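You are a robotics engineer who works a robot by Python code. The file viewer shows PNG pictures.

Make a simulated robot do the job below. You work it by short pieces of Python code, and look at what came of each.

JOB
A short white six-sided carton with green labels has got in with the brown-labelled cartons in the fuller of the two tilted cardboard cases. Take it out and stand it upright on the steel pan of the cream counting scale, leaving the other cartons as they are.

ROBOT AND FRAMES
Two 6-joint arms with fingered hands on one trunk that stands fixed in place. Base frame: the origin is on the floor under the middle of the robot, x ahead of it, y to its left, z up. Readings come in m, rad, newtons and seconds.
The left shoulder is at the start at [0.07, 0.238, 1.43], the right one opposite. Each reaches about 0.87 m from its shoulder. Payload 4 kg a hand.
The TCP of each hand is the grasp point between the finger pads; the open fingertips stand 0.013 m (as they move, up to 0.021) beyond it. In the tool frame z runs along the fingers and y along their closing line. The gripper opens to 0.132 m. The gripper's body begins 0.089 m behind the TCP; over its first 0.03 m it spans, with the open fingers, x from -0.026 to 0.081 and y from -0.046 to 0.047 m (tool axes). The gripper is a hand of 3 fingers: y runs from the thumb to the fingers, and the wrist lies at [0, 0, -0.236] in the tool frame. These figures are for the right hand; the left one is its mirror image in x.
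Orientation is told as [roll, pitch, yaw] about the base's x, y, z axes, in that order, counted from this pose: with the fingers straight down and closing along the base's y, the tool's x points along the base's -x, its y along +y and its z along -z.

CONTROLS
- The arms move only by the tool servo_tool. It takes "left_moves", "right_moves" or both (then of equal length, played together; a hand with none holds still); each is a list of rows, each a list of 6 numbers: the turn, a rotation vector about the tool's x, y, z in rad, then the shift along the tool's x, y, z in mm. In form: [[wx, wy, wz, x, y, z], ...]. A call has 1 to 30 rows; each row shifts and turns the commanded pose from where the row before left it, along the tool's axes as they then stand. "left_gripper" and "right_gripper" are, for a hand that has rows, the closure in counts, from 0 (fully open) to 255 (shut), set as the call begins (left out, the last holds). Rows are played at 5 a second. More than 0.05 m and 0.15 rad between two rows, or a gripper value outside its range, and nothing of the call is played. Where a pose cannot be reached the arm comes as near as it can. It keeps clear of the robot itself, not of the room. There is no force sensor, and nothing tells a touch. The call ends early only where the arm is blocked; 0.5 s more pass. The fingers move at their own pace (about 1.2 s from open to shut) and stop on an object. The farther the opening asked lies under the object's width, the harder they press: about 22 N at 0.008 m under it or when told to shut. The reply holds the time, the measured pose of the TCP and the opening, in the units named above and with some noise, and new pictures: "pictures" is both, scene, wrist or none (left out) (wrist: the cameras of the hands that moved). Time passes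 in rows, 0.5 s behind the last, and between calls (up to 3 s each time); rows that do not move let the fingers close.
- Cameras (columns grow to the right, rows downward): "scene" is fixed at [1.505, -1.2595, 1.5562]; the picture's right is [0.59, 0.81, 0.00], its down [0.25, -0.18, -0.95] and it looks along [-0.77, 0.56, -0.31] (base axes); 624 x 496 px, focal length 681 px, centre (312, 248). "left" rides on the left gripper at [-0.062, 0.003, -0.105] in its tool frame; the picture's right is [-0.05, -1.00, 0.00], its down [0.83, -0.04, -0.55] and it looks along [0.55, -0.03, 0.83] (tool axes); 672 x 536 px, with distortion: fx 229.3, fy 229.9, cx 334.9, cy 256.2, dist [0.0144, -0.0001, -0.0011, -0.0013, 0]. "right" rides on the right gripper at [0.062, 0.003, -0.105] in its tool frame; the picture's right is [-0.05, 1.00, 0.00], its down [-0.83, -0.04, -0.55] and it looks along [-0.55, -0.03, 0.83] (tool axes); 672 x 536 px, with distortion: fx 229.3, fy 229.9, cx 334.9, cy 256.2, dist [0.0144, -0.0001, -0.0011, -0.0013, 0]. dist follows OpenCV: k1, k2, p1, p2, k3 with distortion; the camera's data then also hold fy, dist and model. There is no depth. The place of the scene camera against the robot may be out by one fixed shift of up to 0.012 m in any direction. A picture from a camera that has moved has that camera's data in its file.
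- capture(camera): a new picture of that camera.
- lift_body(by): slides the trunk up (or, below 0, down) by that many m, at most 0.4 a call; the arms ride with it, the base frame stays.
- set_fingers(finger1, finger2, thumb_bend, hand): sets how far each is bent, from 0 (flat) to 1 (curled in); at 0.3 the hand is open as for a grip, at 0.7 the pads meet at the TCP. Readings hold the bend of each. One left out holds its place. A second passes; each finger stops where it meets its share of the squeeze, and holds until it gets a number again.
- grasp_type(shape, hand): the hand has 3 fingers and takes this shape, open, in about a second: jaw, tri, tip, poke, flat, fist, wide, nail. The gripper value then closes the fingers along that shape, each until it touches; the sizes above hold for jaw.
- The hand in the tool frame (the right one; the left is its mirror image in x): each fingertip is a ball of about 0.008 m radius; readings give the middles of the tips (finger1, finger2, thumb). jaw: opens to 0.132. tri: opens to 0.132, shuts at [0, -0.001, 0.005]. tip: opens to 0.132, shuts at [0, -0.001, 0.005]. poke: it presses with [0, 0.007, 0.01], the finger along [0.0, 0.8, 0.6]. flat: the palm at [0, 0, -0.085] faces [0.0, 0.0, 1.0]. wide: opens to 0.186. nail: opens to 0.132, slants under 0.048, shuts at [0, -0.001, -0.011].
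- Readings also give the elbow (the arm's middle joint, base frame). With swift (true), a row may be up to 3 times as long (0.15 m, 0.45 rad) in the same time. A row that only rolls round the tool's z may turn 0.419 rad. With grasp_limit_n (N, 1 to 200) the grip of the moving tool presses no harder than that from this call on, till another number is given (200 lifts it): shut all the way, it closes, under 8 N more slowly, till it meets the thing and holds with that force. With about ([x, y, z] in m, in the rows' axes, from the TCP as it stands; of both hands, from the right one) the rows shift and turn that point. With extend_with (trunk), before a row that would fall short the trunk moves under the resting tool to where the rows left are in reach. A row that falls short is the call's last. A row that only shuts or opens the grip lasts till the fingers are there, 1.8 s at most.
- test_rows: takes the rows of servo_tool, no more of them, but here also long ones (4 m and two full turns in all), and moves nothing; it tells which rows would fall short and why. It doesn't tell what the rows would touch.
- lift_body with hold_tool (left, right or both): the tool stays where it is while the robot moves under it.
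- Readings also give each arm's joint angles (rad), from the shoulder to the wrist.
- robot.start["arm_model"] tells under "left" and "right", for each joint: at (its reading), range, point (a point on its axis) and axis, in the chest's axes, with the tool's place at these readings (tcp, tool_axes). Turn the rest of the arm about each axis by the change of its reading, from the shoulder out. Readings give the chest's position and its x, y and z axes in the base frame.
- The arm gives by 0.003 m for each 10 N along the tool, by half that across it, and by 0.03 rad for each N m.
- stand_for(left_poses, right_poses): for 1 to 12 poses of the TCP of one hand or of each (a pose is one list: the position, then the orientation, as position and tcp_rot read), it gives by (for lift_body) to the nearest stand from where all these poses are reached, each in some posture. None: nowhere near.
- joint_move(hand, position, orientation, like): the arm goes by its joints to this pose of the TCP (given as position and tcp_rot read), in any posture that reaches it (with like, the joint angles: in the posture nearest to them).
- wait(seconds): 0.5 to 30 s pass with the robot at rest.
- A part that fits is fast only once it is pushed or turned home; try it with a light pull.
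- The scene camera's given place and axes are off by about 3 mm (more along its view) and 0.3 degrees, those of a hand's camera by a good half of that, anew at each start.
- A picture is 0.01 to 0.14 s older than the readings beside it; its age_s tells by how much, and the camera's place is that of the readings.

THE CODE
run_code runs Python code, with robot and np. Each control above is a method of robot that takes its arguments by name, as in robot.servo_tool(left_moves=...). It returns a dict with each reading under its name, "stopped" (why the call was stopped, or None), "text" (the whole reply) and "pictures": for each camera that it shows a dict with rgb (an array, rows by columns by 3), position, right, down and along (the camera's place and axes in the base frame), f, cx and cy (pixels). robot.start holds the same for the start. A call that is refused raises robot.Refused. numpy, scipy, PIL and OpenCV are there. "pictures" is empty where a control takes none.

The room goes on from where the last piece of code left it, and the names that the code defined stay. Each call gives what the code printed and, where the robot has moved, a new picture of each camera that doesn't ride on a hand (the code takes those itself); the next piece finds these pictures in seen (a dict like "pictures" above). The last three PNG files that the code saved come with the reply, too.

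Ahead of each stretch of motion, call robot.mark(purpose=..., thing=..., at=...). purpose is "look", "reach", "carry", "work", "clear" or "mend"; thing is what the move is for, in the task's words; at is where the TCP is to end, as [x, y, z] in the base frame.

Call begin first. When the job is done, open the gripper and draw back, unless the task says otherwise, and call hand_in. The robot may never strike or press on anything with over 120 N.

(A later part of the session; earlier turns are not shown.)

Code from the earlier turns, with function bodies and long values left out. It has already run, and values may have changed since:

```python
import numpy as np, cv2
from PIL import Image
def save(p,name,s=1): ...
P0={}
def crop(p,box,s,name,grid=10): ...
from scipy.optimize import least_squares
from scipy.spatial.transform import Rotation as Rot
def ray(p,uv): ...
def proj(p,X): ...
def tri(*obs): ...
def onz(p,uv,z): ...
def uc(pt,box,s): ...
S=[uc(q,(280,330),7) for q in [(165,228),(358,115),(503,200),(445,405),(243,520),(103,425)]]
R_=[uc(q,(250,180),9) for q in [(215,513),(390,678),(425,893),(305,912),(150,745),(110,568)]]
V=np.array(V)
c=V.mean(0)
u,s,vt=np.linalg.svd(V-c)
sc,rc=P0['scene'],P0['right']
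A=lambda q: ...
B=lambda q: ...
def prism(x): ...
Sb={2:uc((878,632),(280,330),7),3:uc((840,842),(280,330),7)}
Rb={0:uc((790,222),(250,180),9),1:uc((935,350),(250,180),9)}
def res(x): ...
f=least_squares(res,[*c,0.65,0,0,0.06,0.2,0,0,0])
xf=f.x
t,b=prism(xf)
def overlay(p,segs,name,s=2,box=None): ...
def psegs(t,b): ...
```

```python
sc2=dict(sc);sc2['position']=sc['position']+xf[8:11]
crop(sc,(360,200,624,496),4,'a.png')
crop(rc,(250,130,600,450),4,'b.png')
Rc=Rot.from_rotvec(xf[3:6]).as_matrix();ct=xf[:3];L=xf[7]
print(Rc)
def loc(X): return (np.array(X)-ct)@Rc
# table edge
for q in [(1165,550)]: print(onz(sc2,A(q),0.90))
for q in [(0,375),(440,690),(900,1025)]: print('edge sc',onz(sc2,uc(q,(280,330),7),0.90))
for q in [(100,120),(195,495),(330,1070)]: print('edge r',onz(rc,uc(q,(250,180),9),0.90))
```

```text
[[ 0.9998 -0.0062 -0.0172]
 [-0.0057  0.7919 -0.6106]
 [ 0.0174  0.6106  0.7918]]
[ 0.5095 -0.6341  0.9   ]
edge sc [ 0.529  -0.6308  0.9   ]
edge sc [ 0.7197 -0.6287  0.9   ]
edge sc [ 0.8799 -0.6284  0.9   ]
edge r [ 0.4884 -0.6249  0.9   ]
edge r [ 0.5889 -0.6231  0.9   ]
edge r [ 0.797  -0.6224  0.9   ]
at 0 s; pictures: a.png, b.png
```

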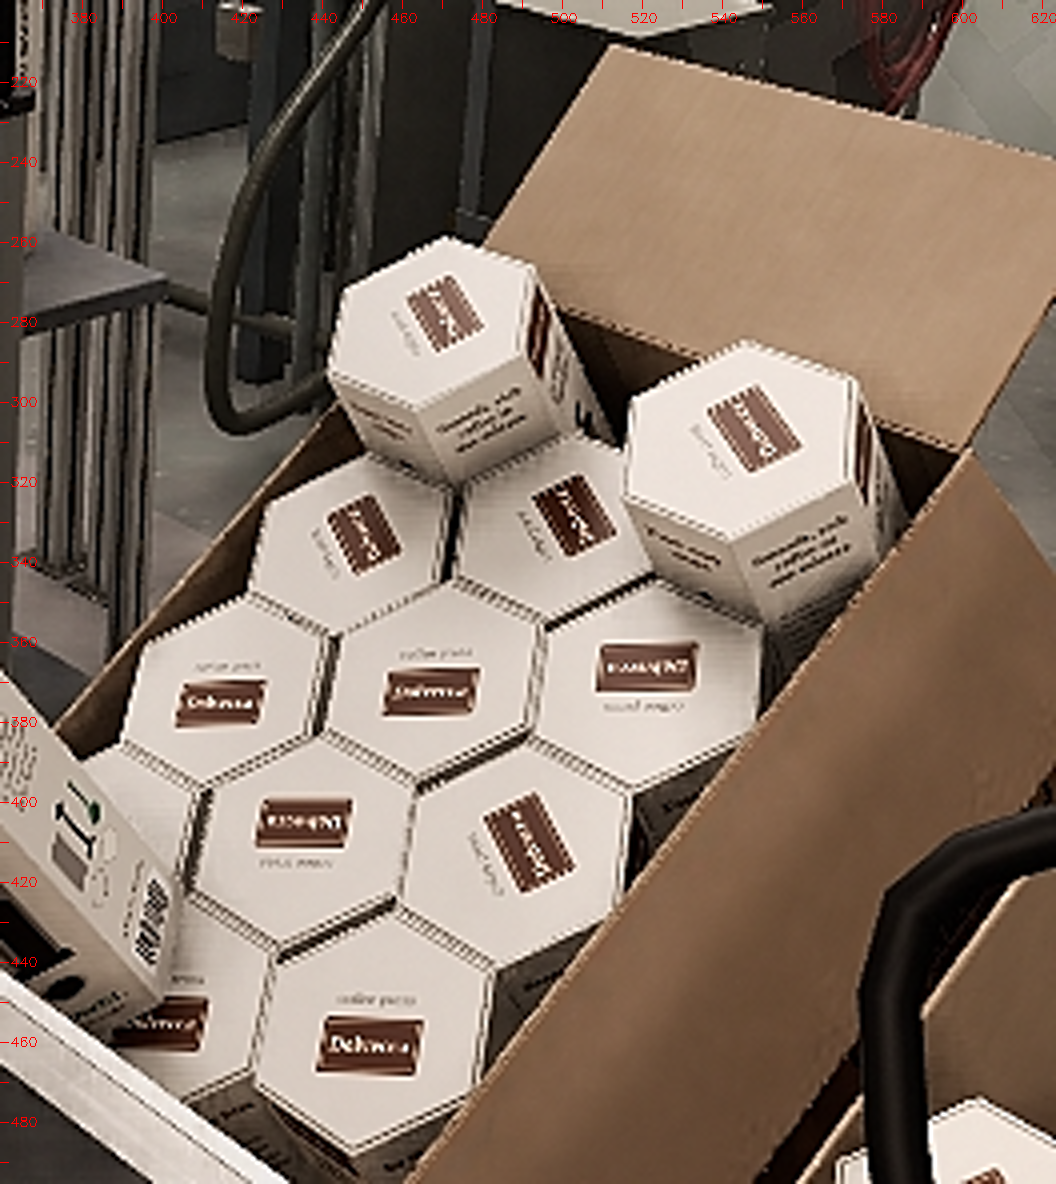

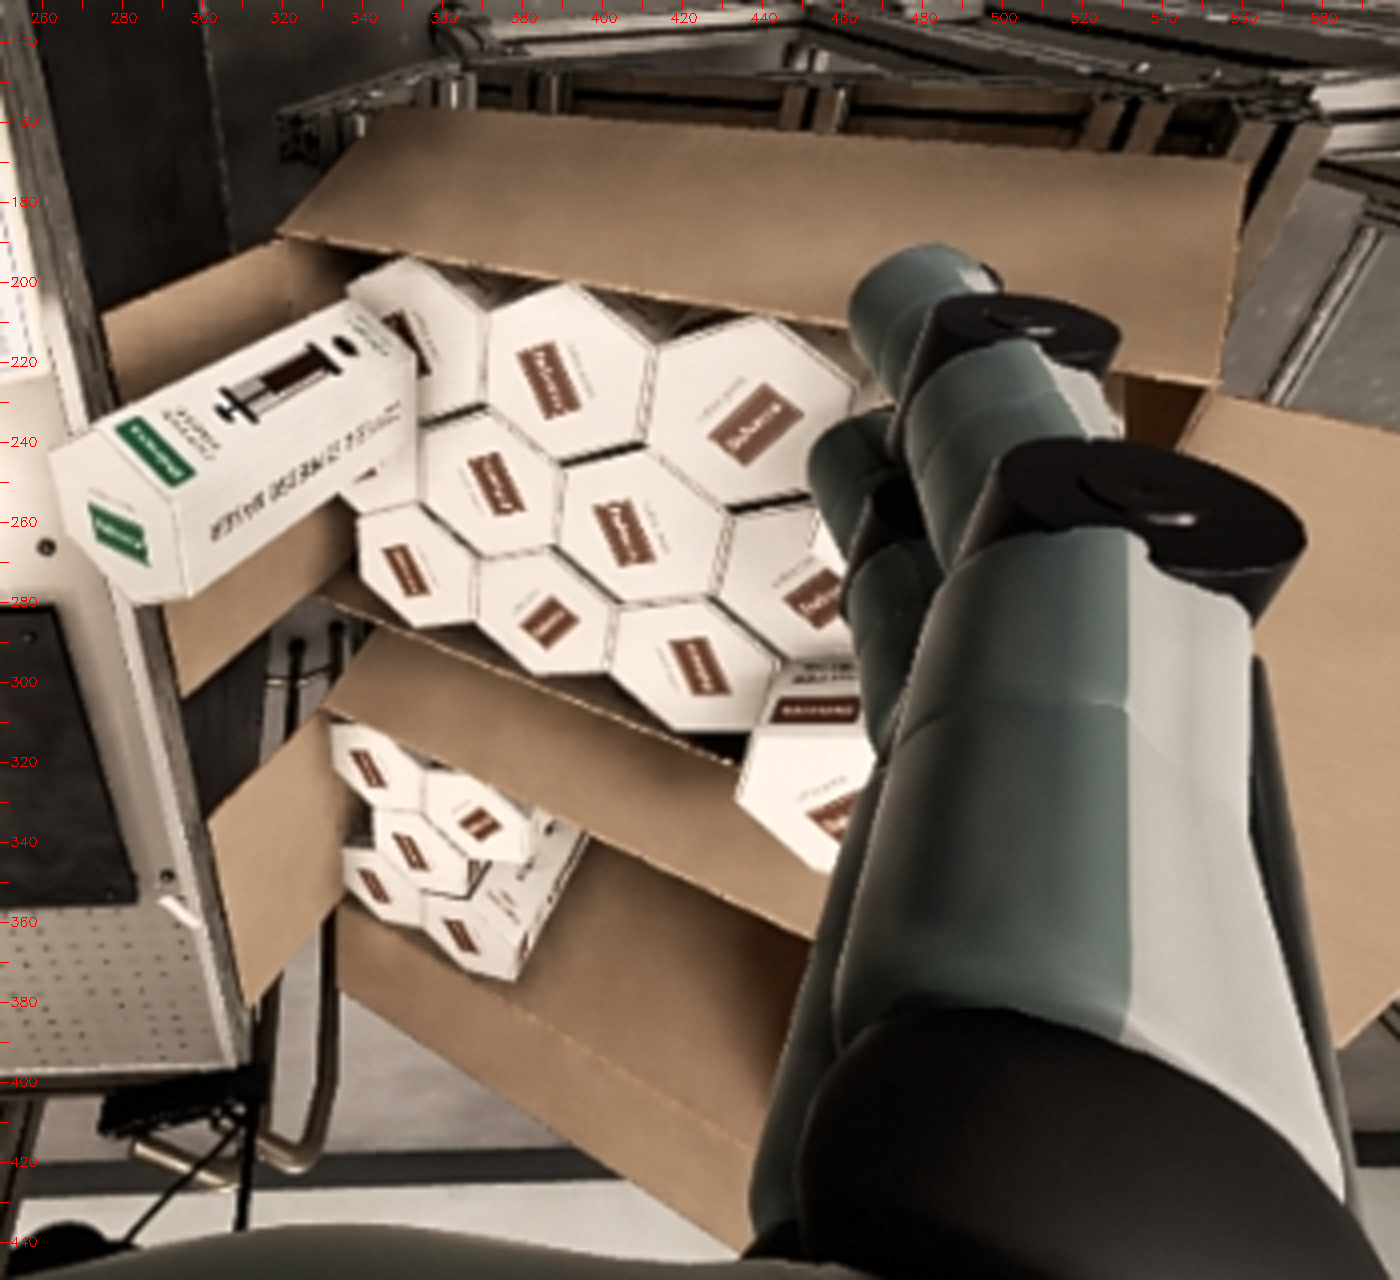

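```python
C=lambda q:uc(q,(360,200),4); D=lambda q:uc(q,(250,130),4)
for n,a,b_ in [('c1',(221,703),(550,380)),('c2',(305,822),(497,484)),('c3',(370,1045),(405,570)),('c4',(432,691),(625,535)),('c5',(647,667),(698,667)),('c6',(363,534),(755,423))]:
    X,e=tri((sc2,C(a)),(rc,D(b_)));print(n,X,loc(X),np.round(e,4))
def onplane(p,uv,n,d):
    o,r=ray(p,uv);return o+r*(d-n@o)/(n@r)
a=Rc[:,2]
for h in [-0.226,-0.2,-0.18]:
    print(h,[loc(onplane(rc,D(q),a,a@ct+h)) for q in [(280,235),(1220,385),(330,600)]], loc(onplane(sc2,C((968,450)),a,a@ct+h)),loc(onplane(sc2,C((60,720)),a,a@ct+h)))
for h in [-0.16,-0.14,-0.12]:
    print('prot',h,onplane(sc2,C((443,315)),a,a@ct+h),onplane(sc2,C((753,428)),a,a@ct+h),loc(onplane(sc2,C((443,315)),a,a@ct+h)),loc(onplane(sc2,C((753,428)),a,a@ct+h)))
# lower flap corner, at the wall's u
for q in [(105,315),(183,697)]:
    o,r=ray(rc,D(q)); print([loc(o+r*s) for s in [0.6,0.65,0.7,0.75,0.8,0.85]])
AM=robot.start['arm_model']['right']
q0=np.array(AM['at']);pts=np.array(AM['point']);axs=np.array(AM['axis']);rng=np.array(AM['range'])
ch0=np.array(robot.start['chest position'])
def fk(q,chest=ch0):
    R=np.eye(3);t=np.zeros(3);J=[]
    for i in range(7):
        J.append(R@pts[i]+t+chest)
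        if i==2: continue
        Ri=Rot.from_rotvec(axs[i]/np.linalg.norm(axs[i])*(q[i]-q0[i])).as_matrix()
        t=t+R@(pts[i]-Ri@pts[i]);R=R@Ri
    return R@np.array(AM['tcp'])+t+chest,R@np.array(AM['tool_axes']).T,np.array(J)
idx=[0,1,3,4,5,6]
def ik(p,R,qi,chest=ch0):
    def rs(x):
        q=np.zeros(7);q[idx]=x;pp,RR,_=fk(q,chest)
        return np.r_[pp-p,0.2*Rot.from_matrix(RR@R.T).as_rotvec()]
    f=least_squares(rs,np.clip(np.array(qi)[idx],rng[idx,0]+1e-4,rng[idx,1]-1e-4),bounds=(rng[idx,0],rng[idx,1]))
    q=np.zeros(7);q[idx]=f.x;return q,np.linalg.norm(f.fun)
print(fk(q0))
```

```text
c1 [ 0.5996 -0.3386  0.8534] [-0.0302  0.1476 -0.2387] [0.0002 0.0002]
c2 [ 0.6879 -0.3658  0.8352] [ 0.0579  0.1144 -0.238 ] [0.0003 0.0003]
c3 [ 0.7936 -0.4296  0.7932] [ 0.1632  0.0376 -0.2341] [0.0005 0.0005]
c4 [ 0.6977 -0.2889  0.8881] [ 0.0682  0.2075 -0.2433] [0.0005 0.0005]
c5 [ 0.7854 -0.238   0.9234] [ 0.1562  0.2688 -0.2479] [0.0004 0.0004]
c6 [ 0.5985 -0.2358  0.9219] [-0.0307  0.2708 -0.2472] [0.0003 0.0003]
-0.226 [array([-0.0955, -0.0623, -0.226 ]), array([-0.1057,  0.4452, -0.226 ]), array([ 0.2225, -0.0381, -0.226 ])] [ 0.2414  0.4265 -0.226 ] [-0.0992  0.0932 -0.226 ]
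-0.2 [array([-0.1055, -0.0387, -0.2   ]), array([-0.1153,  0.4416, -0.2   ]), array([ 0.1954, -0.0158, -0.2   ])] [ 0.2568  0.4125 -0.2   ] [-0.0756  0.0871 -0.2   ]
-0.18 [array([-0.1133, -0.0205, -0.18  ]), array([-0.1226,  0.4389, -0.18  ]), array([ 0.1745,  0.0014, -0.18  ])] [ 0.2687  0.4017 -0.18  ] [-0.0575  0.0824 -0.18  ]
prot -0.16 [ 0.6222 -0.2133  1.0499] [ 0.8126 -0.2154  1.0524] [-0.0049  0.3667 -0.16  ] [ 0.1855  0.3653 -0.16  ]
prot -0.14 [ 0.6394 -0.2338  1.0598] [ 0.8261 -0.2359  1.0622] [ 0.0126  0.3564 -0.14  ] [ 0.1993  0.355  -0.14  ]
prot -0.12 [ 0.6566 -0.2542  1.0696] [ 0.8395 -0.2563  1.072 ] [ 0.03    0.3461 -0.12  ] [ 0.213   0.3448 -0.12  ]
[array([-0.0826, -0.0768, -0.0756]), array([-0.0659, -0.1148, -0.1035]), array([-0.0492, -0.1528, -0.1314]), array([-0.0325, -0.1908, -0.1593]), array([-0.0157, -0.2287, -0.1872]), array([ 0.001 , -0.2667, -0.2151])]
[array([ 0.125 ,  0.0261, -0.0032]), array([ 0.1591, -0.0033, -0.025 ]), array([ 0.1931, -0.0327, -0.0469]), array([ 0.2271, -0.062 , -0.0688]), array([ 0.2611, -0.0914, -0.0906]), array([ 0.2952, -0.1208, -0.1125])]
(array([ 0.3955, -0.4596,  1.2814]), array([[-1.    ,  0.    ,  0.0026],
       [ 0.    ,  1.    , -0.0003],
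       [-0.0026, -0.0003, -1.    ]]), array([[ 0.0697, -0.1678,  1.4293],
       [ 0.0697, -0.2376,  1.4293],
       [ 0.0673, -0.3312,  1.451 ],
       [ 0.0914, -0.5497,  1.505 ],
       [ 0.1958, -0.5392,  1.5142],
       [ 0.3949, -0.4596,  1.5177],
       [ 0.395 , -0.4596,  1.4627]]))
at 0 s; pictures: none, as the robot has not moved
```

```python
# rectify the right hand onto plane x=0.3965 (scene) and left hand as well
def rect(p,x0,yc,zc,name):
    ys=np.arange(-0.11,0.11,0.00025);zs=np.arange(0.16,-0.07,-0.00025)
    Y,Z=np.meshgrid(ys,zs);X=np.stack([np.full(Y.size,x0),Y.ravel()+yc,Z.ravel()+zc],1)
    d=X-p['position'];u=p['f']*(d@p['right'])/(d@p['along'])+p['cx'];v=p['f']*(d@p['down'])/(d@p['along'])+p['cy']
    im=cv2.remap(p['rgb'],u.reshape(Y.shape).astype(np.float32),v.reshape(Y.shape).astype(np.float32),cv2.INTER_CUBIC)
    im=np.ascontiguousarray(im)
    hx=np.array([[0.0606*np.sin(t),0.0606*np.cos(t)] for t in np.radians(np.arange(0,361,60))])
    cv2.polylines(im,[np.stack([(hx[:,0]+0.11)/0.00025,(0.16-hx[:,1])/0.00025],1).astype(np.int32)],False,(0,160,255),1)
    Image.fromarray(im).save(name)
rect(sc2,0.3965,-0.4601,1.2792,'a.png')
u_,w_,a_=Rc.T
zt=0.5*u_-np.sqrt(.75)*w_; yt=np.sqrt(.75)*u_+0.5*w_
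G1=np.stack([np.cross(yt,zt),yt,zt],1);G2=G1@np.diag([-1,-1,1])
depth=0.095
pg=ct-a_*depth
print(pg,G1,G2)
for dz in [0,-0.05,-0.1,-0.15,-0.2]:
  for nm,G in [('G1',G1),('G2',G2)]:
    sols=[]
    for k in range(25):
        qi=rng[:,0]+np.random.rand(7)*(rng[:,1]-rng[:,0])
        q,e=ik(pg,G,qi,ch0+[0,0,dz])
        if e<1e-4 and not any(np.abs(q-s).max()<0.05 for s in sols): sols.append(q)
    for s in sols: print(dz,nm,s,fk(s,ch0+[0,0,dz])[2][3])
```

```text
[ 0.6282 -0.5434  0.8776] [[ 0.0172  0.8628  0.5052]
 [ 0.6106  0.3911 -0.6887]
 [-0.7918  0.3204 -0.5201]] [[-0.0172 -0.8628  0.5052]
 [-0.6106 -0.3911 -0.6887]
 [ 0.7918 -0.3204 -0.5201]]
0 G1 [ 0.5334  0.2367  0.      0.5147 -1.0802 -0.6083  0.4876] [ 0.2543 -0.3128  1.1765]
0 G1 [ 0.5338  0.2365  0.      0.5144  2.0613  0.6083 -2.654 ] [ 0.2544 -0.3128  1.1766]
0 G2 [0.534  0.2365 0.     0.5142 2.0613 0.6084 0.4874] [ 0.2544 -0.3128  1.1766]
0 G2 [ 0.5337  0.2367  0.      0.5146 -1.0801 -0.6084 -2.6542] [ 0.2543 -0.3128  1.1766]
-0.05 G1 [ 0.3906  0.2694  0.      0.912  -0.7755 -0.7644  0.1589] [ 0.2154 -0.323   1.1053]
-0.05 G1 [ 0.3908  0.2692  0.      0.912   2.3662  0.7644 -2.9829] [ 0.2155 -0.3229  1.1053]
-0.05 G2 [0.3911 0.2692 0.     0.9118 2.3662 0.7645 0.1585] [ 0.2155 -0.3229  1.1053]
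-0.05 G2 [ 0.3909  0.2693  0.      0.9118 -0.7755 -0.7644 -2.9828] [ 0.2155 -0.323   1.1053]
-0.1 G1 [ 0.3372  0.3038  0.      1.1453 -0.6274 -0.9007 -0.0049] [ 0.1995 -0.3335  1.0508]
-0.1 G2 [ 0.3377  0.3036  0.      1.1452  2.5143  0.9009 -0.0054] [ 0.1997 -0.3335  1.0509]
-0.15 G1 [ 0.3216  0.3403  0.      1.3179 -0.5271 -1.029  -0.1172] [ 0.194  -0.3446  1.0023]
-0.15 G2 [ 0.3221  0.3401  0.      1.3178  2.6145  1.0291 -0.1176] [ 0.1941 -0.3446  1.0024]
-0.2 G1 [ 0.3331  0.3777  0.      1.4517 -0.4505 -1.1516 -0.2046] [ 0.1958 -0.3559  0.9578]
-0.2 G1 [0.3333 0.3776 0.     1.4518 2.6911 1.1517 2.9368] [ 0.1959 -0.3558  0.9578]
-0.2 G2 [ 0.3335  0.3776  0.      1.4514 -0.4505 -1.1516  2.9369] [ 0.1959 -0.3558  0.9578]
-0.2 G2 [ 0.3337  0.3775  0.      1.4515  2.6911  1.1517 -0.205 ] [ 0.196  -0.3558  0.9578]
at 0 s; pictures: a.png
```

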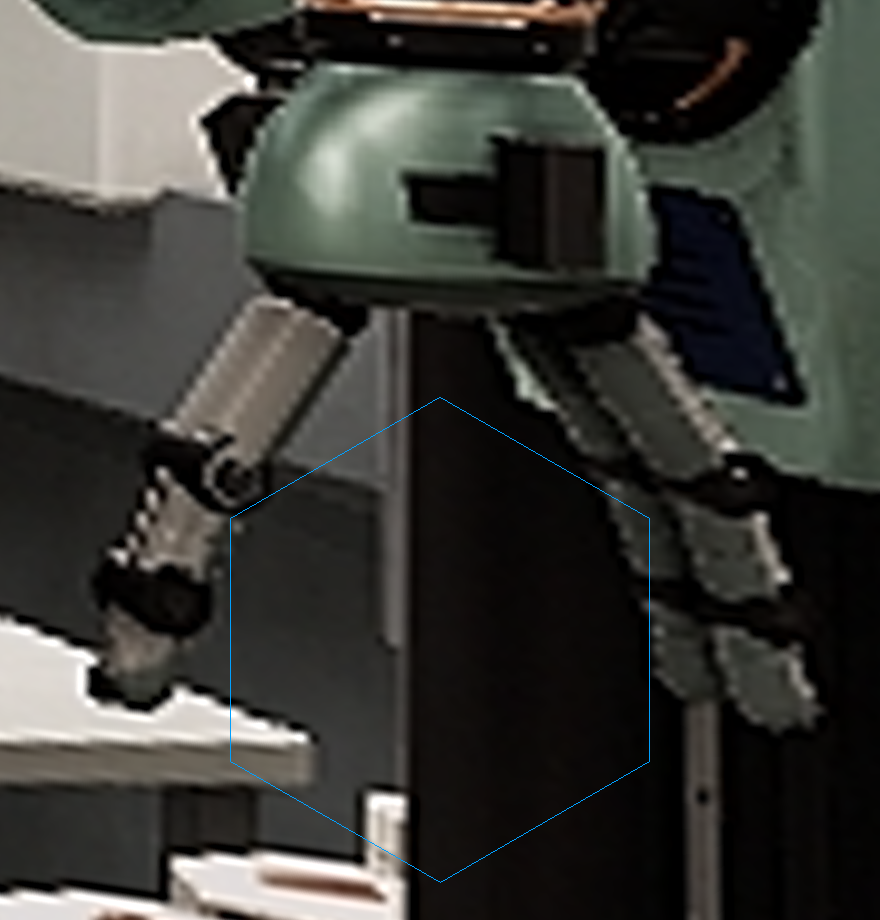

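```python
pT=np.array(robot.start['right_position']);RT=np.diag([-1.,1,-1])
def tl(uv,x):
    X=onplane(rc,(uv[0]/2-0.25,uv[1]/2-0.25),RT[:,0],RT[:,0]@pT+x);return (X-pT)@RT
print('f tip',tl((962,418),0.012),'j3',tl((1015,425),0.023),'j2',tl((1075,513),0.024))
print('t tip',tl((388,488),0.0),'j3',tl((338,500),0.011),'j2',tl((310,585),0.012))
print('f inner',[tl(q,0.012) for q in [(925,420),(952,460),(978,525),(940,620),(915,770)]])
print('t inner',[tl(q,0.0) for q in [(427,490),(418,540),(408,600),(435,680),(460,820)]])
def rect2(p,xt,name):
    ys=np.arange(-0.11,0.11,0.0002);zs=np.arange(-0.1,0.05,0.0002)
    Y,Z=np.meshgrid(ys,zs);X=np.stack([np.full(Y.size,xt),Y.ravel(),Z.ravel()],1)@RT.T+pT
    uv=proj(p,X).astype(np.float32)
    im=np.ascontiguousarray(cv2.remap(p['rgb'],uv[:,0].reshape(Y.shape),uv[:,1].reshape(Y.shape),cv2.INTER_CUBIC))
    for z in np.arange(-0.1,0.05,0.01): cv2.putText(im,'%.2f'%z,(530,int((z+0.1)/0.0002)+4),0,0.4,(255,0,0))
    hx=np.array([[0.0606*np.sin(t),0.0606*np.cos(t)+0.015] for t in np.radians(np.arange(0,361,60))])
    cv2.polylines(im,[np.stack([(hx[:,0]+0.11)/0.0002,(0.1+hx[:,1])/0.0002],1).astype(np.int32)],False,(0,160,255),1)
    Image.fromarray(im).save(name)
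rect2(rc,0.0,'a.png');rect2(rc,0.012,'b.png')
```

```text
f tip [0.012  0.0729 0.0043] j3 [ 0.023   0.0639 -0.0252] j2 [ 0.024   0.0529 -0.0551]
t tip [ 0.     -0.0779  0.003 ] j3 [ 0.011  -0.0717 -0.0212] j2 [ 0.012  -0.0585 -0.0496]
f inner [array([0.012 , 0.0638, 0.0042]), array([ 0.012 ,  0.0597, -0.0173]), array([ 0.012 ,  0.0523, -0.0407]), array([ 0.012 ,  0.0359, -0.0617]), array([ 0.012 ,  0.024 , -0.0811])]
t inner [array([ 0.    , -0.0663,  0.001 ]), array([ 0.    , -0.0582, -0.0217]), array([ 0.    , -0.0512, -0.0411]), array([ 0.    , -0.038 , -0.0594]), array([ 0.    , -0.0263, -0.0794])]
at 0 s; pictures: a.png, b.png
```

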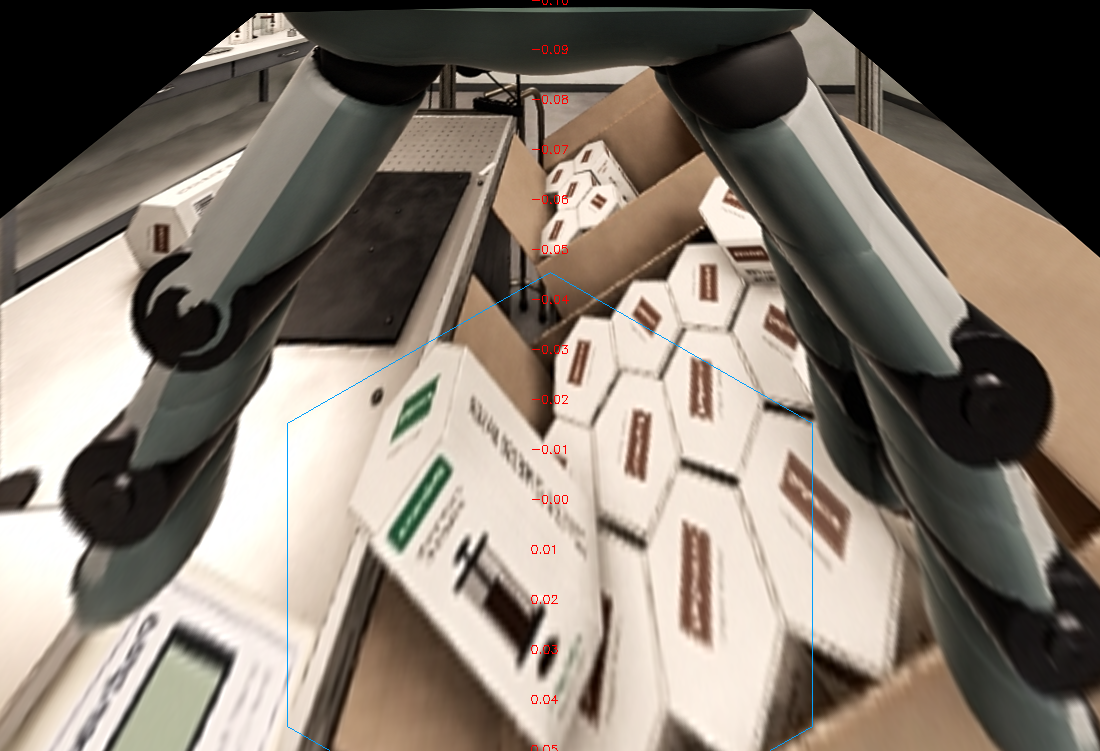

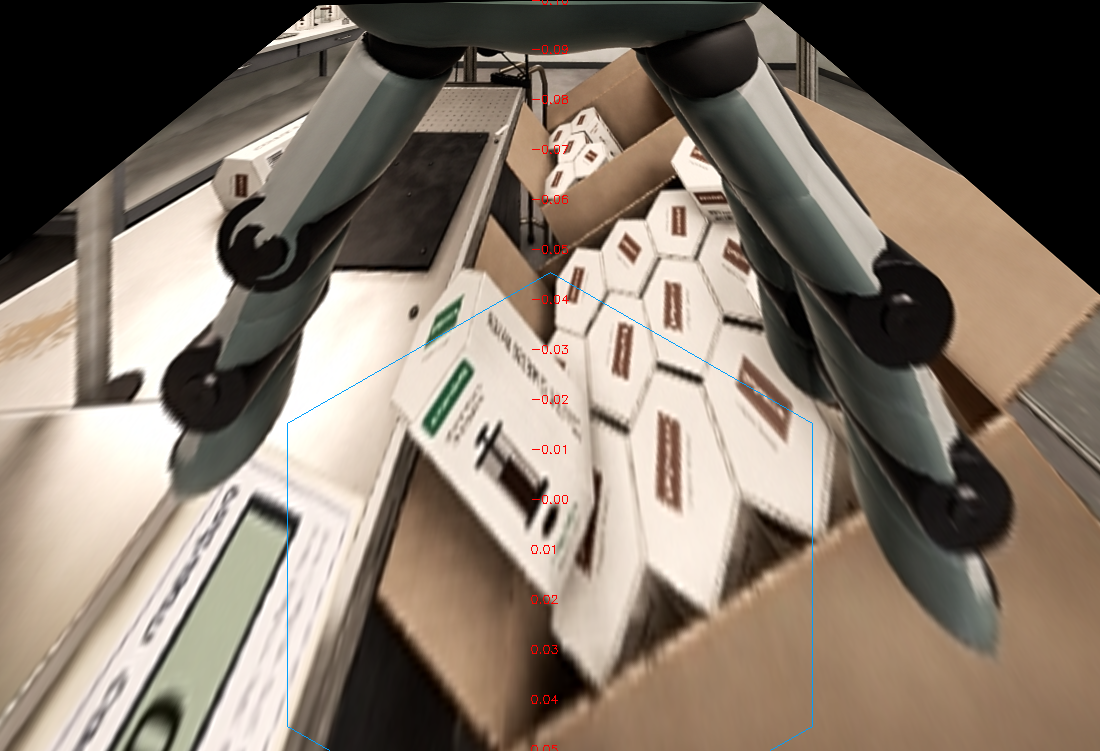

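```python
def grasp_pose(ct,Rc,depth=0.09,phi=0.0,off=0.015):
    u,w,a=Rc.T
    z0=0.5*u-np.sqrt(.75)*w; y=np.sqrt(.75)*u+0.5*w
    z=np.cos(phi)*z0-np.sin(phi)*a
    return ct-a*depth-off*z0,np.stack([np.cross(y,z),y,z],1)
pg,G=grasp_pose(ct,Rc,0.09,np.radians(8))
qg,e=ik(pg,G,[0.5,0.24,0,0.6,-1,-0.6,0.4]);print('grasp',pg,qg,e)
for back,up in [(0.10,0.0),(0.11,0.03),(0.13,0.06)]:
    pp=pg-G[:,2]*back+[0,0,up]
    qp,e=ik(pp,G,qg);print('pre',pp,qp,e)
    for s in np.linspace(0,1,11):
        q=q0+(qp-q0)*s;p,R,J=fk(q)
        lin=fk(q0)[0]*(1-s)+pp*s
        print('  ',round(s,1),p,R[:,2],'elb',J[3],'wr',J[5],'dev',round(np.linalg.norm(p-lin),3))
# conveyor carton
print('conv',tri((sc2,A((1185,298))),(rc,(333,102))), tri((sc2,A((1295,262))),(rc,(303,105))))
```

```text
grasp [ 0.6206 -0.5361  0.8894] [ 0.3963  0.2891  0.      0.8466 -0.5828 -0.6947  0.0436] 2.6760184091963944e-08
pre [ 0.5703 -0.4764  0.9519] [ 0.117   0.2564  0.      1.46   -0.491  -1.033  -0.0944] 1.7104565993353111e-12
   0.0 [ 0.3955 -0.4596  1.2814] [ 0.0026 -0.0003 -1.    ] elb [ 0.0914 -0.5497  1.505 ] wr [ 0.3949 -0.4596  1.5177] dev 0.0
   0.1 [ 0.4568 -0.4061  1.2672] [ 0.2287  0.313  -0.9218] elb [ 0.0968 -0.5572  1.4565] wr [ 0.4028 -0.4802  1.485 ] dev 0.073
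   0.2 [ 0.5165 -0.3676  1.2791] [ 0.4484  0.5412 -0.7114] elb [ 0.1023 -0.5571  1.4074] wr [ 0.4106 -0.4956  1.4472] dev 0.143
   0.3 [ 0.571  -0.355   1.3044] [ 0.6472  0.6325 -0.4255] elb [ 0.1079 -0.5494  1.3589] wr [ 0.4181 -0.5046  1.4049] dev 0.205
   0.4 [ 0.6169 -0.3718  1.3269] [ 0.8109  0.5687 -0.1379] elb [ 0.1133 -0.5342  1.3122] wr [ 0.4253 -0.5062  1.3594] dev 0.252
   0.5 [ 0.6508 -0.4126  1.3306] [0.9263 0.3685 0.0786] elb [ 0.1184 -0.5121  1.2684] wr [ 0.432  -0.4997  1.312 ] dev 0.278
   0.6 [ 0.67   -0.4648  1.3042] [0.9819 0.083  0.1701] elb [ 0.1232 -0.4834  1.2284] wr [ 0.438  -0.4845  1.264 ] dev 0.278
   0.7 [ 0.6722 -0.5117  1.2443] [ 0.9692 -0.218   0.1148] elb [ 0.1274 -0.4488  1.1934] wr [ 0.4431 -0.4603  1.217 ] dev 0.251
   0.8 [ 0.656  -0.5364  1.156 ] [ 0.8834 -0.4631 -0.072 ] elb [ 0.131  -0.4093  1.164 ] wr [ 0.4472 -0.4271  1.1729] dev 0.194
   0.9 [ 0.6215 -0.5264  1.0525] [ 0.7254 -0.5975 -0.3417] elb [ 0.1339 -0.3656  1.141 ] wr [ 0.4501 -0.3852  1.1332] dev 0.109
   1.0 [ 0.5703 -0.4764  0.9519] [ 0.5027 -0.597  -0.6252] elb [ 0.136  -0.3189  1.125 ] wr [ 0.4514 -0.3353  1.0995] dev 0.0
pre [ 0.5653 -0.4704  0.9881] [ 0.0969  0.2717  0.      1.5988 -0.4491 -1.1415 -0.1508] 1.4152322426487253e-08
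   0.0 [ 0.3955 -0.4596  1.2814] [ 0.0026 -0.0003 -1.    ] elb [ 0.0914 -0.5497  1.505 ] wr [ 0.3949 -0.4596  1.5177] dev 0.0
   0.1 [ 0.4562 -0.4002  1.2671] [ 0.23    0.32   -0.9191] elb [ 0.0968 -0.5571  1.4569] wr [ 0.4018 -0.4759  1.4843] dev 0.076
   0.2 [ 0.5145 -0.3557  1.2816] [ 0.4479  0.5557 -0.7004] elb [ 0.1021 -0.5572  1.4082] wr [ 0.4087 -0.4871  1.447 ] dev 0.148
   0.3 [ 0.5673 -0.3382  1.3118] [ 0.6434  0.6513 -0.4022] elb [ 0.1073 -0.5497  1.3601] wr [ 0.4154 -0.4922  1.4068] dev 0.21
   0.4 [ 0.6116 -0.3522  1.3404] [ 0.8039  0.586  -0.1021] elb [ 0.1121 -0.535   1.3137] wr [ 0.4217 -0.4907  1.3645] dev 0.256
   0.5 [ 0.6444 -0.3926  1.3505] [0.9173 0.3786 0.1232] elb [ 0.1166 -0.5133  1.27  ] wr [ 0.4277 -0.4821  1.3213] dev 0.28
   0.6 [ 0.6629 -0.4464  1.3296] [0.9727 0.0828 0.2167] elb [ 0.1205 -0.4853  1.2301] wr [ 0.433  -0.466   1.2784] dev 0.279
   0.7 [ 0.6649 -0.4962  1.2739] [ 0.9613 -0.2274  0.1555] elb [ 0.1238 -0.4514  1.1949] wr [ 0.4377 -0.4425  1.237 ] dev 0.25
   0.8 [ 0.6491 -0.5242  1.1884] [ 0.8779 -0.4768 -0.0436] elb [ 0.1265 -0.4126  1.1652] wr [ 0.4416 -0.4116  1.1986] dev 0.193
   0.9 [ 0.6154 -0.5173  1.087 ] [ 0.7227 -0.6082 -0.3283] elb [ 0.1285 -0.3697  1.1417] wr [ 0.4445 -0.3736  1.1645] dev 0.108
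   1.0 [ 0.5653 -0.4704  0.9881] [ 0.5027 -0.597  -0.6252] elb [ 0.1298 -0.3237  1.125 ] wr [ 0.4464 -0.3294  1.1358] dev 0.0
pre [ 0.5552 -0.4585  1.0306] [ 0.0787  0.2779  0.      1.7596 -0.4224 -1.2739 -0.21  ] 4.1284183740825964e-11
   0.0 [ 0.3955 -0.4596  1.2814] [ 0.0026 -0.0003 -1.    ] elb [ 0.0914 -0.5497  1.505 ] wr [ 0.3949 -0.4596  1.5177] dev 0.0
   0.1 [ 0.4557 -0.3936  1.2669] [ 0.2331  0.3275 -0.9157] elb [ 0.0968 -0.5571  1.4571] wr [ 0.4006 -0.471   1.4833] dev 0.08
   0.2 [ 0.5124 -0.3421  1.2844] [ 0.4494  0.5716 -0.6865] elb [ 0.102  -0.5572  1.4085] wr [ 0.4062 -0.4772  1.4466] dev 0.154
   0.3 [ 0.5629 -0.3191  1.3202] [ 0.6404  0.6712 -0.3733] elb [ 0.1068 -0.5498  1.3605] wr [ 0.4116 -0.4778  1.4084] dev 0.217
   0.4 [ 0.6048 -0.3299  1.3559] [ 0.7958  0.6028 -0.0582] elb [ 0.1112 -0.5353  1.3141] wr [ 0.4168 -0.4724  1.3696] dev 0.262
   0.5 [ 0.6354 -0.3696  1.373 ] [0.9054 0.386  0.1769] elb [ 0.115  -0.5138  1.2704] wr [ 0.4215 -0.4609  1.3311] dev 0.284
   0.6 [ 0.6523 -0.4247  1.3582] [0.9593 0.078  0.2714] elb [ 0.1182 -0.486   1.2304] wr [ 0.4257 -0.4432  1.294 ] dev 0.281
   0.7 [ 0.6536 -0.4769  1.3069] [ 0.949  -0.2422  0.2018] elb [ 0.1208 -0.4524  1.1951] wr [ 0.4293 -0.4197  1.2592] dev 0.249
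   0.8 [ 0.6377 -0.5074  1.2249] [ 0.8688 -0.495  -0.0123] elb [ 0.1226 -0.4139  1.1653] wr [ 0.4324 -0.3905  1.2277] dev 0.19
   0.9 [ 0.6044 -0.503   1.1263] [ 0.718  -0.6211 -0.3142] elb [ 0.1238 -0.3713  1.1415] wr [ 0.4347 -0.3562  1.2004] dev 0.106
   1.0 [ 0.5552 -0.4585  1.0306] [ 0.5027 -0.597  -0.6252] elb [ 0.1242 -0.3256  1.1245] wr [ 0.4364 -0.3174  1.1783] dev 0.0
conv (array([ 0.325 , -0.479 ,  0.8951]), [np.float64(0.0209284202446774), np.float64(0.02092842024467741)]) (array([ 0.3525, -0.4917,  0.9284]), [np.float64(0.023978601299885022), np.float64(0.02397860129988509)])
at 0 s; pictures: none, as the robot has not moved
```

```python
def segdist(P,a,b):
    t=np.clip((P-a)@(b-a)/((b-a)@(b-a)),0,1);return np.linalg.norm(P-a-np.outer(t,b-a),axis=1)
from scipy.optimize import minimize
z0=0.5*Rc[:,0]-np.sqrt(.75)*Rc[:,1]
ppre=pg-0.07*z0+0.04*Rc[:,2]
print('ppre',ppre,ik(ppre,G,qg))
ss=np.linspace(0,1,13)
def path(q1): return np.array([fk(q0+(q1-q0)*s)[0] for s in ss])
def cost(x):
    q=np.zeros(7);q[idx]=x;P=path(q);p,R,_=fk(q)
    dev=segdist(P,P[0],P[-1]).max()
    return np.linalg.norm(np.diff(P,axis=0),axis=1).sum()+1.3*np.linalg.norm(p-ppre)+0.15*Rot.from_matrix(R@G.T).magnitude()+300*max(0,dev-0.185)**2+20*max(0,q[5]+0.5)**2+20*max(0,q[1]-1.0)**2
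qp,_=ik(ppre,G,qg)
o=minimize(cost,(q0+(qp-q0)*0.88)[idx],method='BFGS');q1=np.zeros(7);q1[idx]=o.x
P=path(q1);print(q1,o.fun,segdist(P,P[0],P[-1]).max());print(P);p1,R1,J1=fk(q1);print(p1,R1,J1)
# placement
pan=np.array([0.385,-0.838,1.034])
Rrel=Rc.T@G; prel=(pg-ct)@Rc
for yaw in [0,-15,-25,-35]:
    Rp=Rot.from_euler('z',yaw,degrees=True).as_matrix()
    pp=pan+[0,0,L]+Rp@prel
    for h in [0,0.05]:
        q,e=ik(pp+[0,0,h],Rp@Rrel,qg);print(yaw,h,pp,q,round(e,4),fk(q)[2][3])
```

```text
ppre [ 0.5845 -0.5123  0.9574] (array([ 0.1727,  0.3316,  0.    ,  1.3782, -0.4114, -0.9955, -0.1087]), np.float64(5.706961035594525e-12))
[ 0.0249  0.3145  0.      1.1506 -1.7169 -0.4949  1.1352] 0.6264021854934289 0.15969620449610034
[[ 0.3955 -0.4596  1.2814]
 [ 0.4471 -0.4491  1.261 ]
 [ 0.4963 -0.4436  1.2464]
 [ 0.5411 -0.4447  1.2348]
 [ 0.5799 -0.4526  1.2231]
 [ 0.6115 -0.4662  1.2083]
 [ 0.6346 -0.4836  1.1883]
 [ 0.6487 -0.5021  1.1619]
 [ 0.6533 -0.5186  1.1288]
 [ 0.6486 -0.5301  1.0898]
 [ 0.6349 -0.5341  1.0465]
 [ 0.6132 -0.5286  1.0015]
 [ 0.5845 -0.5123  0.9574]]
[ 0.5845 -0.5123  0.9574] [[ 0.1979  0.5136  0.8349]
 [ 0.4871  0.6876 -0.5384]
 [-0.8506  0.5133 -0.1141]] [[ 0.0697 -0.1678  1.4293]
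 [ 0.0697 -0.2376  1.4293]
 [ 0.0721 -0.2674  1.3379]
 [ 0.1076 -0.3368  1.1255]
 [ 0.1893 -0.3581  1.0624]
 [ 0.3872 -0.3852  0.9843]
 [ 0.4331 -0.4147  0.9781]]
0 0 [ 0.3775 -0.825   1.17  ] [-0.8893  1.5709  0.      1.4755 -0.3539 -1.1569  0.9624] 0.0306 [ 0.0886 -0.5581  1.4062]
0 0.05 [ 0.3775 -0.825   1.17  ] [-0.7772  1.5709  0.      1.4904 -0.3007 -1.2293  0.8348] 0.0557 [ 0.0911 -0.5581  1.4084]
-15 0 [ 0.3811 -0.8235  1.17  ] [-0.7364  1.5708  0.      1.5431 -0.0723 -1.2714  0.729 ] 0.0043 [ 0.0919 -0.5581  1.4093]
-15 0.05 [ 0.3811 -0.8235  1.17  ] [-0.6158  1.5708  0.      1.5521 -0.0361 -1.3519  0.602 ] 0.0251 [ 0.0942 -0.5581  1.4121]
-25 0 [ 0.3837 -0.8231  1.17  ] [-0.2545  1.1783  0.      1.4724 -0.2828 -1.3575  0.2677] 0.0 [ 0.068  -0.5337  1.3032]
-25 0.05 [ 0.3837 -0.8231  1.17  ] [-0.5429  1.5708  0.      1.5652  0.0758 -1.4255  0.5293] 0.0017 [ 0.0953 -0.5581  1.414 ]
-35 0 [ 0.3863 -0.8231  1.17  ] [ 0.0326  0.9769  0.      1.3291 -0.4585 -1.4449  0.0848] 0.0 [ 0.1057 -0.5033  1.2511]
-35 0.05 [ 0.3863 -0.8231  1.17  ] [-0.0101  1.1129  0.      1.4354 -0.3161 -1.5273  0.0628] 0.0 [ 0.0984 -0.5251  1.2874]
at 0 s; pictures: none, as the robot has not moved
```

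```python
for ph in [0,8,14]:
  pg_,G_=grasp_pose(ct,Rc,0.09,np.radians(ph))
  for back,al in [(0.05,0.03),(0.07,0.04),(0.07,0.08),(0.08,0.12),(0.10,0.15)]:
    pp=pg_-back*z0+al*Rc[:,2];q,e=ik(pp,G_,qg);P=path(q)
    print(ph,back,al,pp,q,round(segdist(P,P[0],P[-1]).max(),3),round(np.linalg.norm(np.diff(P,axis=0),axis=1).sum(),3))
# with the end tool turned part way
for pp in [(0.60,-0.51,1.02),(0.60,-0.50,1.06)]:
  for d in [(0.5,-0.6,-0.62),(0.62,-0.5,-0.6),(0.7,-0.45,-0.55),(0.72,-0.5,-0.45),(0.7,-0.3,-0.65)]:
    d=np.array(d)/np.linalg.norm(d);Rr=Rot.align_vectors([d],[G[:,2]])[0].as_matrix()@G
    q,e=ik(np.array(pp),Rr,qg);P=path(q)
    print(pp,d,q,round(segdist(P,P[0],P[-1]).max(),3),round(np.linalg.norm(np.diff(P,axis=0),axis=1).sum(),3))
```

```text
0 0.05 0.03 [ 0.5948 -0.52    0.9391] [ 0.2275  0.2598  0.      1.1902 -0.715  -0.8815  0.089 ] 0.253 0.766
0 0.07 0.04 [ 0.5845 -0.5123  0.9574] [ 0.1748  0.2646  0.      1.3198 -0.6742 -0.9493  0.0367] 0.252 0.76
0 0.07 0.08 [ 0.5838 -0.5367  0.9891] [ 0.167   0.3453  0.      1.4026 -0.5573 -1.0024 -0.0301] 0.257 0.769
0 0.08 0.12 [ 0.5781 -0.5543  1.026 ] [ 0.1472  0.4306  0.      1.5128 -0.4447 -1.0819 -0.0833] 0.263 0.778
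0 0.1 0.15 [ 0.5675 -0.5588  1.0601] [ 0.1167  0.5011  0.      1.6361 -0.3624 -1.1757 -0.1108] 0.268 0.782
8 0.05 0.03 [ 0.5948 -0.52    0.9391] [ 0.2212  0.3217  0.      1.2557 -0.4391 -0.9207 -0.0842] 0.263 0.813
8 0.07 0.04 [ 0.5845 -0.5123  0.9574] [ 0.1727  0.3316  0.      1.3782 -0.4114 -0.9955 -0.1087] 0.261 0.806
8 0.07 0.08 [ 0.5838 -0.5367  0.9891] [ 0.1711  0.4176  0.      1.4457 -0.3049 -1.0528 -0.1501] 0.267 0.815
8 0.08 0.12 [ 0.5781 -0.5543  1.026 ] [ 0.1568  0.5099  0.      1.5416 -0.2011 -1.1329 -0.1743] 0.273 0.82
8 0.1 0.15 [ 0.5675 -0.5588  1.0601] [ 0.1294  0.5898  0.      1.6551 -0.1223 -1.2244 -0.1723] 0.277 0.82
14 0.05 0.03 [ 0.5948 -0.52    0.9391] [ 0.228   0.3705  0.      1.2789 -0.2457 -0.9574 -0.1922] 0.271 0.85
14 0.07 0.04 [ 0.5845 -0.5123  0.9574] [ 0.1809  0.3847  0.      1.3986 -0.225  -1.0343 -0.1974] 0.269 0.842
14 0.07 0.08 [ 0.5838 -0.5367  0.9891] [ 0.1832  0.473   0.      1.4557 -0.1245 -1.0902 -0.2245] 0.275 0.849
14 0.08 0.12 [ 0.5781 -0.5543  1.026 ] [ 0.172   0.5687  0.      1.542  -0.0253 -1.1664 -0.2323] 0.28 0.852
14 0.1 0.15 [ 0.5675 -0.5588  1.0601] [ 0.1456  0.6542  0.      1.6493  0.053  -1.2517 -0.2126] 0.283 0.847
(0.6, -0.51, 1.02) [ 0.5014 -0.6017 -0.6217] [ 0.224   0.358   0.      1.5041 -0.3486 -1.1507 -0.2007] 0.273 0.816
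(0.6, -0.51, 1.02) [ 0.6217 -0.5014 -0.6017] [ 0.1288  0.4546  0.      1.5712 -0.1825 -1.0027 -0.1988] 0.259 0.783
(0.6, -0.51, 1.02) [ 0.7018 -0.4511 -0.5514] [ 0.0623  0.5022  0.      1.5903 -0.144  -0.8623 -0.1664] 0.245 0.744
(0.6, -0.51, 1.02) [ 0.7307 -0.5074 -0.4567] [ 0.0381  0.4502  0.      1.5713 -0.3573 -0.7788 -0.0561] 0.232 0.695
(0.6, -0.51, 1.02) [ 0.6991 -0.2996 -0.6492] [ 0.0704  0.6212  0.      1.5841  0.2133 -0.8753 -0.3001] 0.255 0.792
(0.6, -0.5, 1.06) [ 0.5014 -0.6017 -0.6217] [ 0.2408  0.3647  0.      1.6137 -0.3241 -1.267  -0.251 ] 0.28 0.82
(0.6, -0.5, 1.06) [ 0.6217 -0.5014 -0.6017] [ 0.1426  0.4747  0.      1.6838 -0.1478 -1.1251 -0.228 ] 0.267 0.787
(0.6, -0.5, 1.06) [ 0.7018 -0.4511 -0.5514] [ 0.0697  0.5322  0.      1.7084 -0.1012 -0.9858 -0.1871] 0.255 0.747
(0.6, -0.5, 1.06) [ 0.7307 -0.5074 -0.4567] [ 0.0393  0.4766  0.      1.6972 -0.2952 -0.8995 -0.1094] 0.242 0.702
(0.6, -0.5, 1.06) [ 0.6991 -0.2996 -0.6492] [ 0.0785  0.6645  0.      1.6968  0.2385 -0.9918 -0.2691] 0.263 0.787
at 0 s; pictures: none, as the robot has not moved
```

```python
pg,G=grasp_pose(ct,Rc,0.09,np.radians(4))
qg,_=ik(pg,G,qg)
ppre=pg-0.06*z0+0.04*Rc[:,2];qp,_=ik(ppre,G,qg);wpre=fk(qp)[2][5];print(qg,qp)
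def cost(x):
    q=np.zeros(7);q[idx]=x;P=path(q);p,R,J=fk(q)
    dev=segdist(P,P[0],P[-1]).max()
    return (np.linalg.norm(np.diff(P,axis=0),axis=1).sum()+1.0*np.linalg.norm(p-ppre)+0.5*np.linalg.norm(J[5]-wpre)+0.2*Rot.from_matrix(R@G.T).magnitude()
      +300*max(0,dev-0.18)**2+20*max(0,q[5]+0.45)**2+20*max(0,q[1]-1.0)**2+100*max(0,1.09-J[5][2])**2+100*max(0,1.02-p[2])**2)
for s0 in [0.75,0.9]:
    o=minimize(cost,(q0+(qp-q0)*s0)[idx],method='BFGS');q1=np.zeros(7);q1[idx]=o.x
    P=path(q1);p1,R1,J1=fk(q1)
    print(q1,o.fun,segdist(P,P[0],P[-1]).max(),np.degrees(Rot.from_matrix(R1@G.T).magnitude()));print(p1,R1,J1[[3,5]])
print(P)
```

```text
[ 0.4073  0.2632  0.      0.7994 -0.7555 -0.6834  0.1829] [ 0.1946  0.3033  0.      1.3035 -0.542  -0.9425 -0.031 ]
[ 0.0127  0.3809  0.      1.4841 -1.2345 -0.4488  0.6153] 0.779705044822991 0.15146319452782364 39.78761390054134
[ 0.6255 -0.4873  1.0742] [[ 0.2097  0.4139  0.8858]
 [ 0.4758  0.7482 -0.4623]
 [-0.8542  0.5184 -0.0401]] [[ 0.1038 -0.3568  1.1323]
 [ 0.4162 -0.3781  1.0836]]
[ 0.0127  0.3809  0.      1.4841 -1.2346 -0.4488  0.6153] 0.7797050448464988 0.15146192717149976 39.78779459015114
[ 0.6256 -0.4873  1.0742] [[ 0.2097  0.4139  0.8858]
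 [ 0.4758  0.7482 -0.4623]
 [-0.8542  0.5185 -0.0401]] [[ 0.1038 -0.3568  1.1323]
 [ 0.4162 -0.3781  1.0836]]
[[ 0.3955 -0.4596  1.2814]
 [ 0.4391 -0.4327  1.2611]
 [ 0.4816 -0.4091  1.2503]
 [ 0.522  -0.3916  1.2466]
 [ 0.5592 -0.3822  1.247 ]
 [ 0.5922 -0.3819  1.2482]
 [ 0.6198 -0.3903  1.2466]
 [ 0.641  -0.4058  1.2394]
 [ 0.6549 -0.426   1.2242]
 [ 0.6607 -0.4478  1.1997]
 [ 0.6579 -0.4675  1.1657]
 [ 0.6462 -0.4817  1.1231]
 [ 0.6256 -0.4873  1.0742]]
at 0 s; pictures: none, as the robot has not moved
```

```python
def hand_spheres(tipy=0.075):
    Sp=[]
    k=(0.075-tipy)/0.0145
    ch=np.array([[0.03,-0.09],[0.056-0.004*k,-0.05+0.002*k],[0.068-0.008*k,-0.023+0.004*k],[tipy,0.005+0.005*k]]);rr=[0.012,0.011,0.0095,0.008]
    for x,sg in [(0.014,1),(-0.014,1),(0,-1)]:
        for i in range(3):
            for s in np.linspace(0,1,4):
                c=ch[i]*(1-s)+ch[i+1]*s;Sp.append([x,sg*c[0],c[1],rr[i]*(1-s)+rr[i+1]*s])
    for x in [-0.01,0.01,0.035,0.062]:
        for y in [-0.028,0,0.028]: Sp.append([x,y,-0.106,0.02])
    for z in [-0.135,-0.18,-0.236]: Sp.append([0,0,z,0.05])
    return np.array(Sp)
def sd_box(X,lo,hi):
    d=np.maximum(np.array(lo)-X,X-np.array(hi));return np.linalg.norm(np.maximum(d,0),axis=1)+np.minimum(d.max(1),0)
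def sd_hex(Xl,z0_,z1_,ap=0.0525):
    n=np.array([[np.cos(t),np.sin(t)] for t in np.radians(np.arange(30,360,60))])
    d=np.stack([(Xl[:,:2]@n.T).max(1)-ap,np.maximum(z0_-Xl[:,2],Xl[:,2]-z1_)],1)
    return np.linalg.norm(np.maximum(d,0),axis=1)+np.minimum(d.max(1),0)
def env(X,green=True):
    Xl=(X-ct)@Rc
    o={'table':sd_box(X,[0.1,-1.2,0.8],[1.3,-0.624,0.902]),
     'pan':sd_box(X,[0.225,-0.98,0.9],[0.545,-0.70,1.034]),
     'nose':np.maximum(sd_box(X,[0.225,-0.72,0.9],[0.545,-0.612,1.034]),(X-[0,-0.615,0.95])@np.array([0,0.62,0.785])),
     'flap':sd_box(Xl,[-0.1,-0.065,-0.23],[0.24,-0.058,-0.055]),
     'brown':sd_box(Xl,[-0.11,-0.06,-0.5],[0.24,0.45,-0.226]),
     'prot':sd_hex(Xl-[0.005,0.36,0],-0.4,-0.135),
     'conv':sd_box(X,[-1,-0.59,0.7],[0.33,-0.43,0.97]),
     'lamp':np.linalg.norm(X[:,:2]-[0.61,-0.968],axis=1)-0.035}
    if green:o['green']=sd_hex(Xl,-L,0)
    return o
def clear(p,R,q=None,tipy=0.075,green=True):
    Sp=hand_spheres(tipy);X=Sp[:,:3]@R.T+p;r=Sp[:,3]
    if q is not None:
        J=fk(q)[2];F=np.linspace(J[3],J[5],6);X=np.r_[X,F];r=np.r_[r,[0.06]*6]
    return {k:round(float((v-r).min()),3) for k,v in env(X,green).items()}
def fmt(c): return ' '.join('%s=%.3f'%kv for kv in sorted(c.items(),key=lambda kv:kv[1])[:4])
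qh=q1+0.3*(ik(pg-0.12*z0+0.07*Rc[:,2],G,qg)[0]-q1)
P=path(qh);p1,R1,J1=fk(qh);print(qh,segdist(P,P[0],P[-1]).max(),p1,R1[:,2],np.degrees(Rot.from_matrix(R1@G.T).magnitude()))
for s in ss:
    q=q0+(qh-q0)*s;p,R,_=fk(q);print(round(s,2),p,fmt(clear(p,R,q)))
def smooth(s): s=np.clip(s,0,1);return s*s*(3-2*s)
def bez(Pc,s):
    Pc=np.array(Pc,float)
    while len(Pc)>1: Pc=Pc[:-1]*(1-s)+Pc[1:]*s
    return Pc[0]
def slerp(Ra,Rb,s): return Rot.from_rotvec(Rot.from_matrix(Rb@Ra.T).as_rotvec()*s).as_matrix()@Ra
def approach(p1,R1,pg,G,n=12):
    out=[]
    for i in range(1,n+1):
        s=i/n; s2=1-(1-s)**1.4
        out.append((bez([p1,pg-0.09*z0+0.045*Rc[:,2],pg],s2),slerp(R1,G,1-(1-min(1,s/0.62))**1.3)))
    return out
q=qh
for p,R in approach(p1,R1,pg,G):
    q,e=ik(p,R,q);print(p,q,round(e,4),fmt(clear(p,R,q)))
```

```text
[ 0.0314  0.3645  0.      1.5281 -1.0058 -0.658   0.3959] 0.19333854751166793 [ 0.6091 -0.5118  1.0708] [ 0.7811 -0.6113 -0.1274] 30.677597425928017
0.0 [ 0.3955 -0.4596  1.2814] pan=0.285 prot=0.290 nose=0.298 conv=0.305
0.08 [ 0.4411 -0.4259  1.2627] prot=0.261 green=0.275 pan=0.283 conv=0.291
0.17 [ 0.4857 -0.3964  1.2566] prot=0.243 green=0.255 pan=0.298 conv=0.303
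0.25 [ 0.528  -0.3756  1.26  ] prot=0.230 green=0.263 brown=0.300 conv=0.314
0.33 [ 0.5667 -0.3661  1.2685] prot=0.223 green=0.275 nose=0.298 brown=0.302
0.42 [ 0.6007 -0.3692  1.2773] prot=0.224 green=0.271 nose=0.276 pan=0.281
0.5 [ 0.6284 -0.384   1.2816] prot=0.232 conv=0.251 green=0.255 pan=0.258
0.58 [ 0.6488 -0.4081  1.2769] prot=0.218 conv=0.219 green=0.235 pan=0.243
0.67 [ 0.6606 -0.4377  1.2602] conv=0.188 prot=0.200 green=0.209 pan=0.235
0.75 [ 0.663  -0.4679  1.2301] conv=0.161 green=0.177 prot=0.179 nose=0.232
0.83 [ 0.6553 -0.4934  1.1868] conv=0.136 green=0.143 prot=0.154 nose=0.182
0.92 [ 0.6372 -0.5094  1.1324] green=0.098 conv=0.111 prot=0.129 nose=0.132
1.0 [ 0.6091 -0.5118  1.0708] green=0.045 nose=0.089 conv=0.095 prot=0.105
[ 0.6022 -0.5101  1.0483] [ 0.0337  0.3463  0.      1.5239 -0.9048 -0.7063  0.2945] 0.0 green=0.037 nose=0.075 conv=0.095 prot=0.100
[ 0.5975 -0.5095  1.027 ] [ 0.0478  0.3305  0.      1.5036 -0.8213 -0.7526  0.2128] 0.0 green=0.036 nose=0.061 conv=0.096 prot=0.099
[ 0.5949 -0.51    1.007 ] [ 0.0721  0.3173  0.      1.4686 -0.7521 -0.7949  0.1471] 0.0 green=0.037 nose=0.052 table=0.092 conv=0.096
[ 0.5942 -0.5114  0.9881] [ 0.1049  0.3064  0.      1.42   -0.695  -0.8311  0.0949] 0.0 green=0.036 nose=0.053 table=0.083 flap=0.096
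[ 0.595  -0.5135  0.9705] [ 0.1446  0.2976  0.      1.3587 -0.6492 -0.8592  0.0548] 0.0 green=0.034 nose=0.054 table=0.075 flap=0.084
[ 0.5972 -0.5164  0.9542] [ 0.1894  0.2904  0.      1.2861 -0.615  -0.8764  0.0262] 0.0 green=0.029 nose=0.053 table=0.069 flap=0.074
[ 0.6004 -0.5197  0.9392] [ 0.236   0.2843  0.      1.204  -0.5954 -0.8784  0.0116] 0.0 green=0.024 nose=0.051 table=0.064 flap=0.064
[ 0.6044 -0.5233  0.9255] [ 0.2718  0.2785  0.      1.1185 -0.6139 -0.843   0.0339] 0.0 green=0.015 nose=0.048 flap=0.053 table=0.060
[ 0.609  -0.5271  0.9134] [ 0.306   0.2732  0.      1.0305 -0.6491 -0.7952  0.0721] 0.0 green=0.013 flap=0.043 nose=0.046 table=0.056
[ 0.6136 -0.5308  0.9029] [ 0.3434  0.2688  0.      0.9415 -0.6872 -0.7499  0.1125] 0.0 green=0.010 flap=0.034 nose=0.047 table=0.053
[ 0.6178 -0.534   0.8945] [ 0.3806  0.2653  0.      0.8575 -0.7262 -0.7098  0.153 ] 0.0 green=0.009 flap=0.026 table=0.049 nose=0.049
[ 0.6206 -0.5361  0.8894] [ 0.4073  0.2632  0.      0.7994 -0.7555 -0.6834  0.1829] 0.0 green=0.006 flap=0.021 table=0.047 nose=0.051
at 0 s; pictures: none, as the robot has not moved
```

```python
R0=np.diag([-1.,1,-1])
def rpy(R): return Rot.from_matrix(R@R0.T).as_euler('xyz')
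def pose(r): return np.array(r['right_position']),Rot.from_euler('xyz',r['right_tcp_rot']).as_matrix()@R0
def show(r):
    for k in ['stopped','t','right_position','right_tcp_rot','right_gripper_width','right_bend','right_fingertips','right_joint angles','right_elbow','chest position']: print(k,r.get(k))
qh=q1+0.25*(ik(pg-0.12*z0+0.07*Rc[:,2],G,qg)[0]-q1)
P=path(qh);p1,R1,J1=fk(qh);print(qh,segdist(P,P[0],P[-1]).max(),p1,rpy(R1))
robot.mark(purpose='reach',thing='white six-sided carton with green labels',at=[float(v) for v in pg])
try:
    r=robot.joint_move(hand='right',position=p1.tolist(),orientation=rpy(R1).tolist(),like=qh.tolist())
    show(r)
    r1=robot.capture(camera='right');pr1=r1['pictures']['right']
    t,b=prism(xf);overlay(pr1,psegs(t,b),'a.png',2)
except robot.Refused as e: print('refused',e)
```

```text
[ 0.0283  0.3672  0.      1.5208 -1.044  -0.6232  0.4325] 0.18665054634354417 [ 0.6122 -0.5087  1.0728] [ 1.3694 -1.009  -2.0358]
stopped None
t 4.7
right_position [0.6123, -0.5091, 1.0733]
right_tcp_rot [1.376, -1.016, -2.036]
right_gripper_width 0.1319
right_bend [0.3, 0.3, 0.3]
right_fingertips [[0.0127, 0.0734, 0.0046], [-0.0119, 0.0749, 0.0054], [0.0004, -0.075, 0.0043]]
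right_joint angles [0.023, 0.374, 0.0, 1.531, -1.044, -0.623, 0.433]
right_elbow [0.1074, -0.3523, 1.1294]
chest position [0.0025, 0.0007, 1.4287]
code4:34: RuntimeWarning: invalid value encountered in cast
  cv2.polylines(im,[np.round(u).astype(np.int32)],False,(0,120,255),1)
at 5 s; pictures: scene, a.png
```

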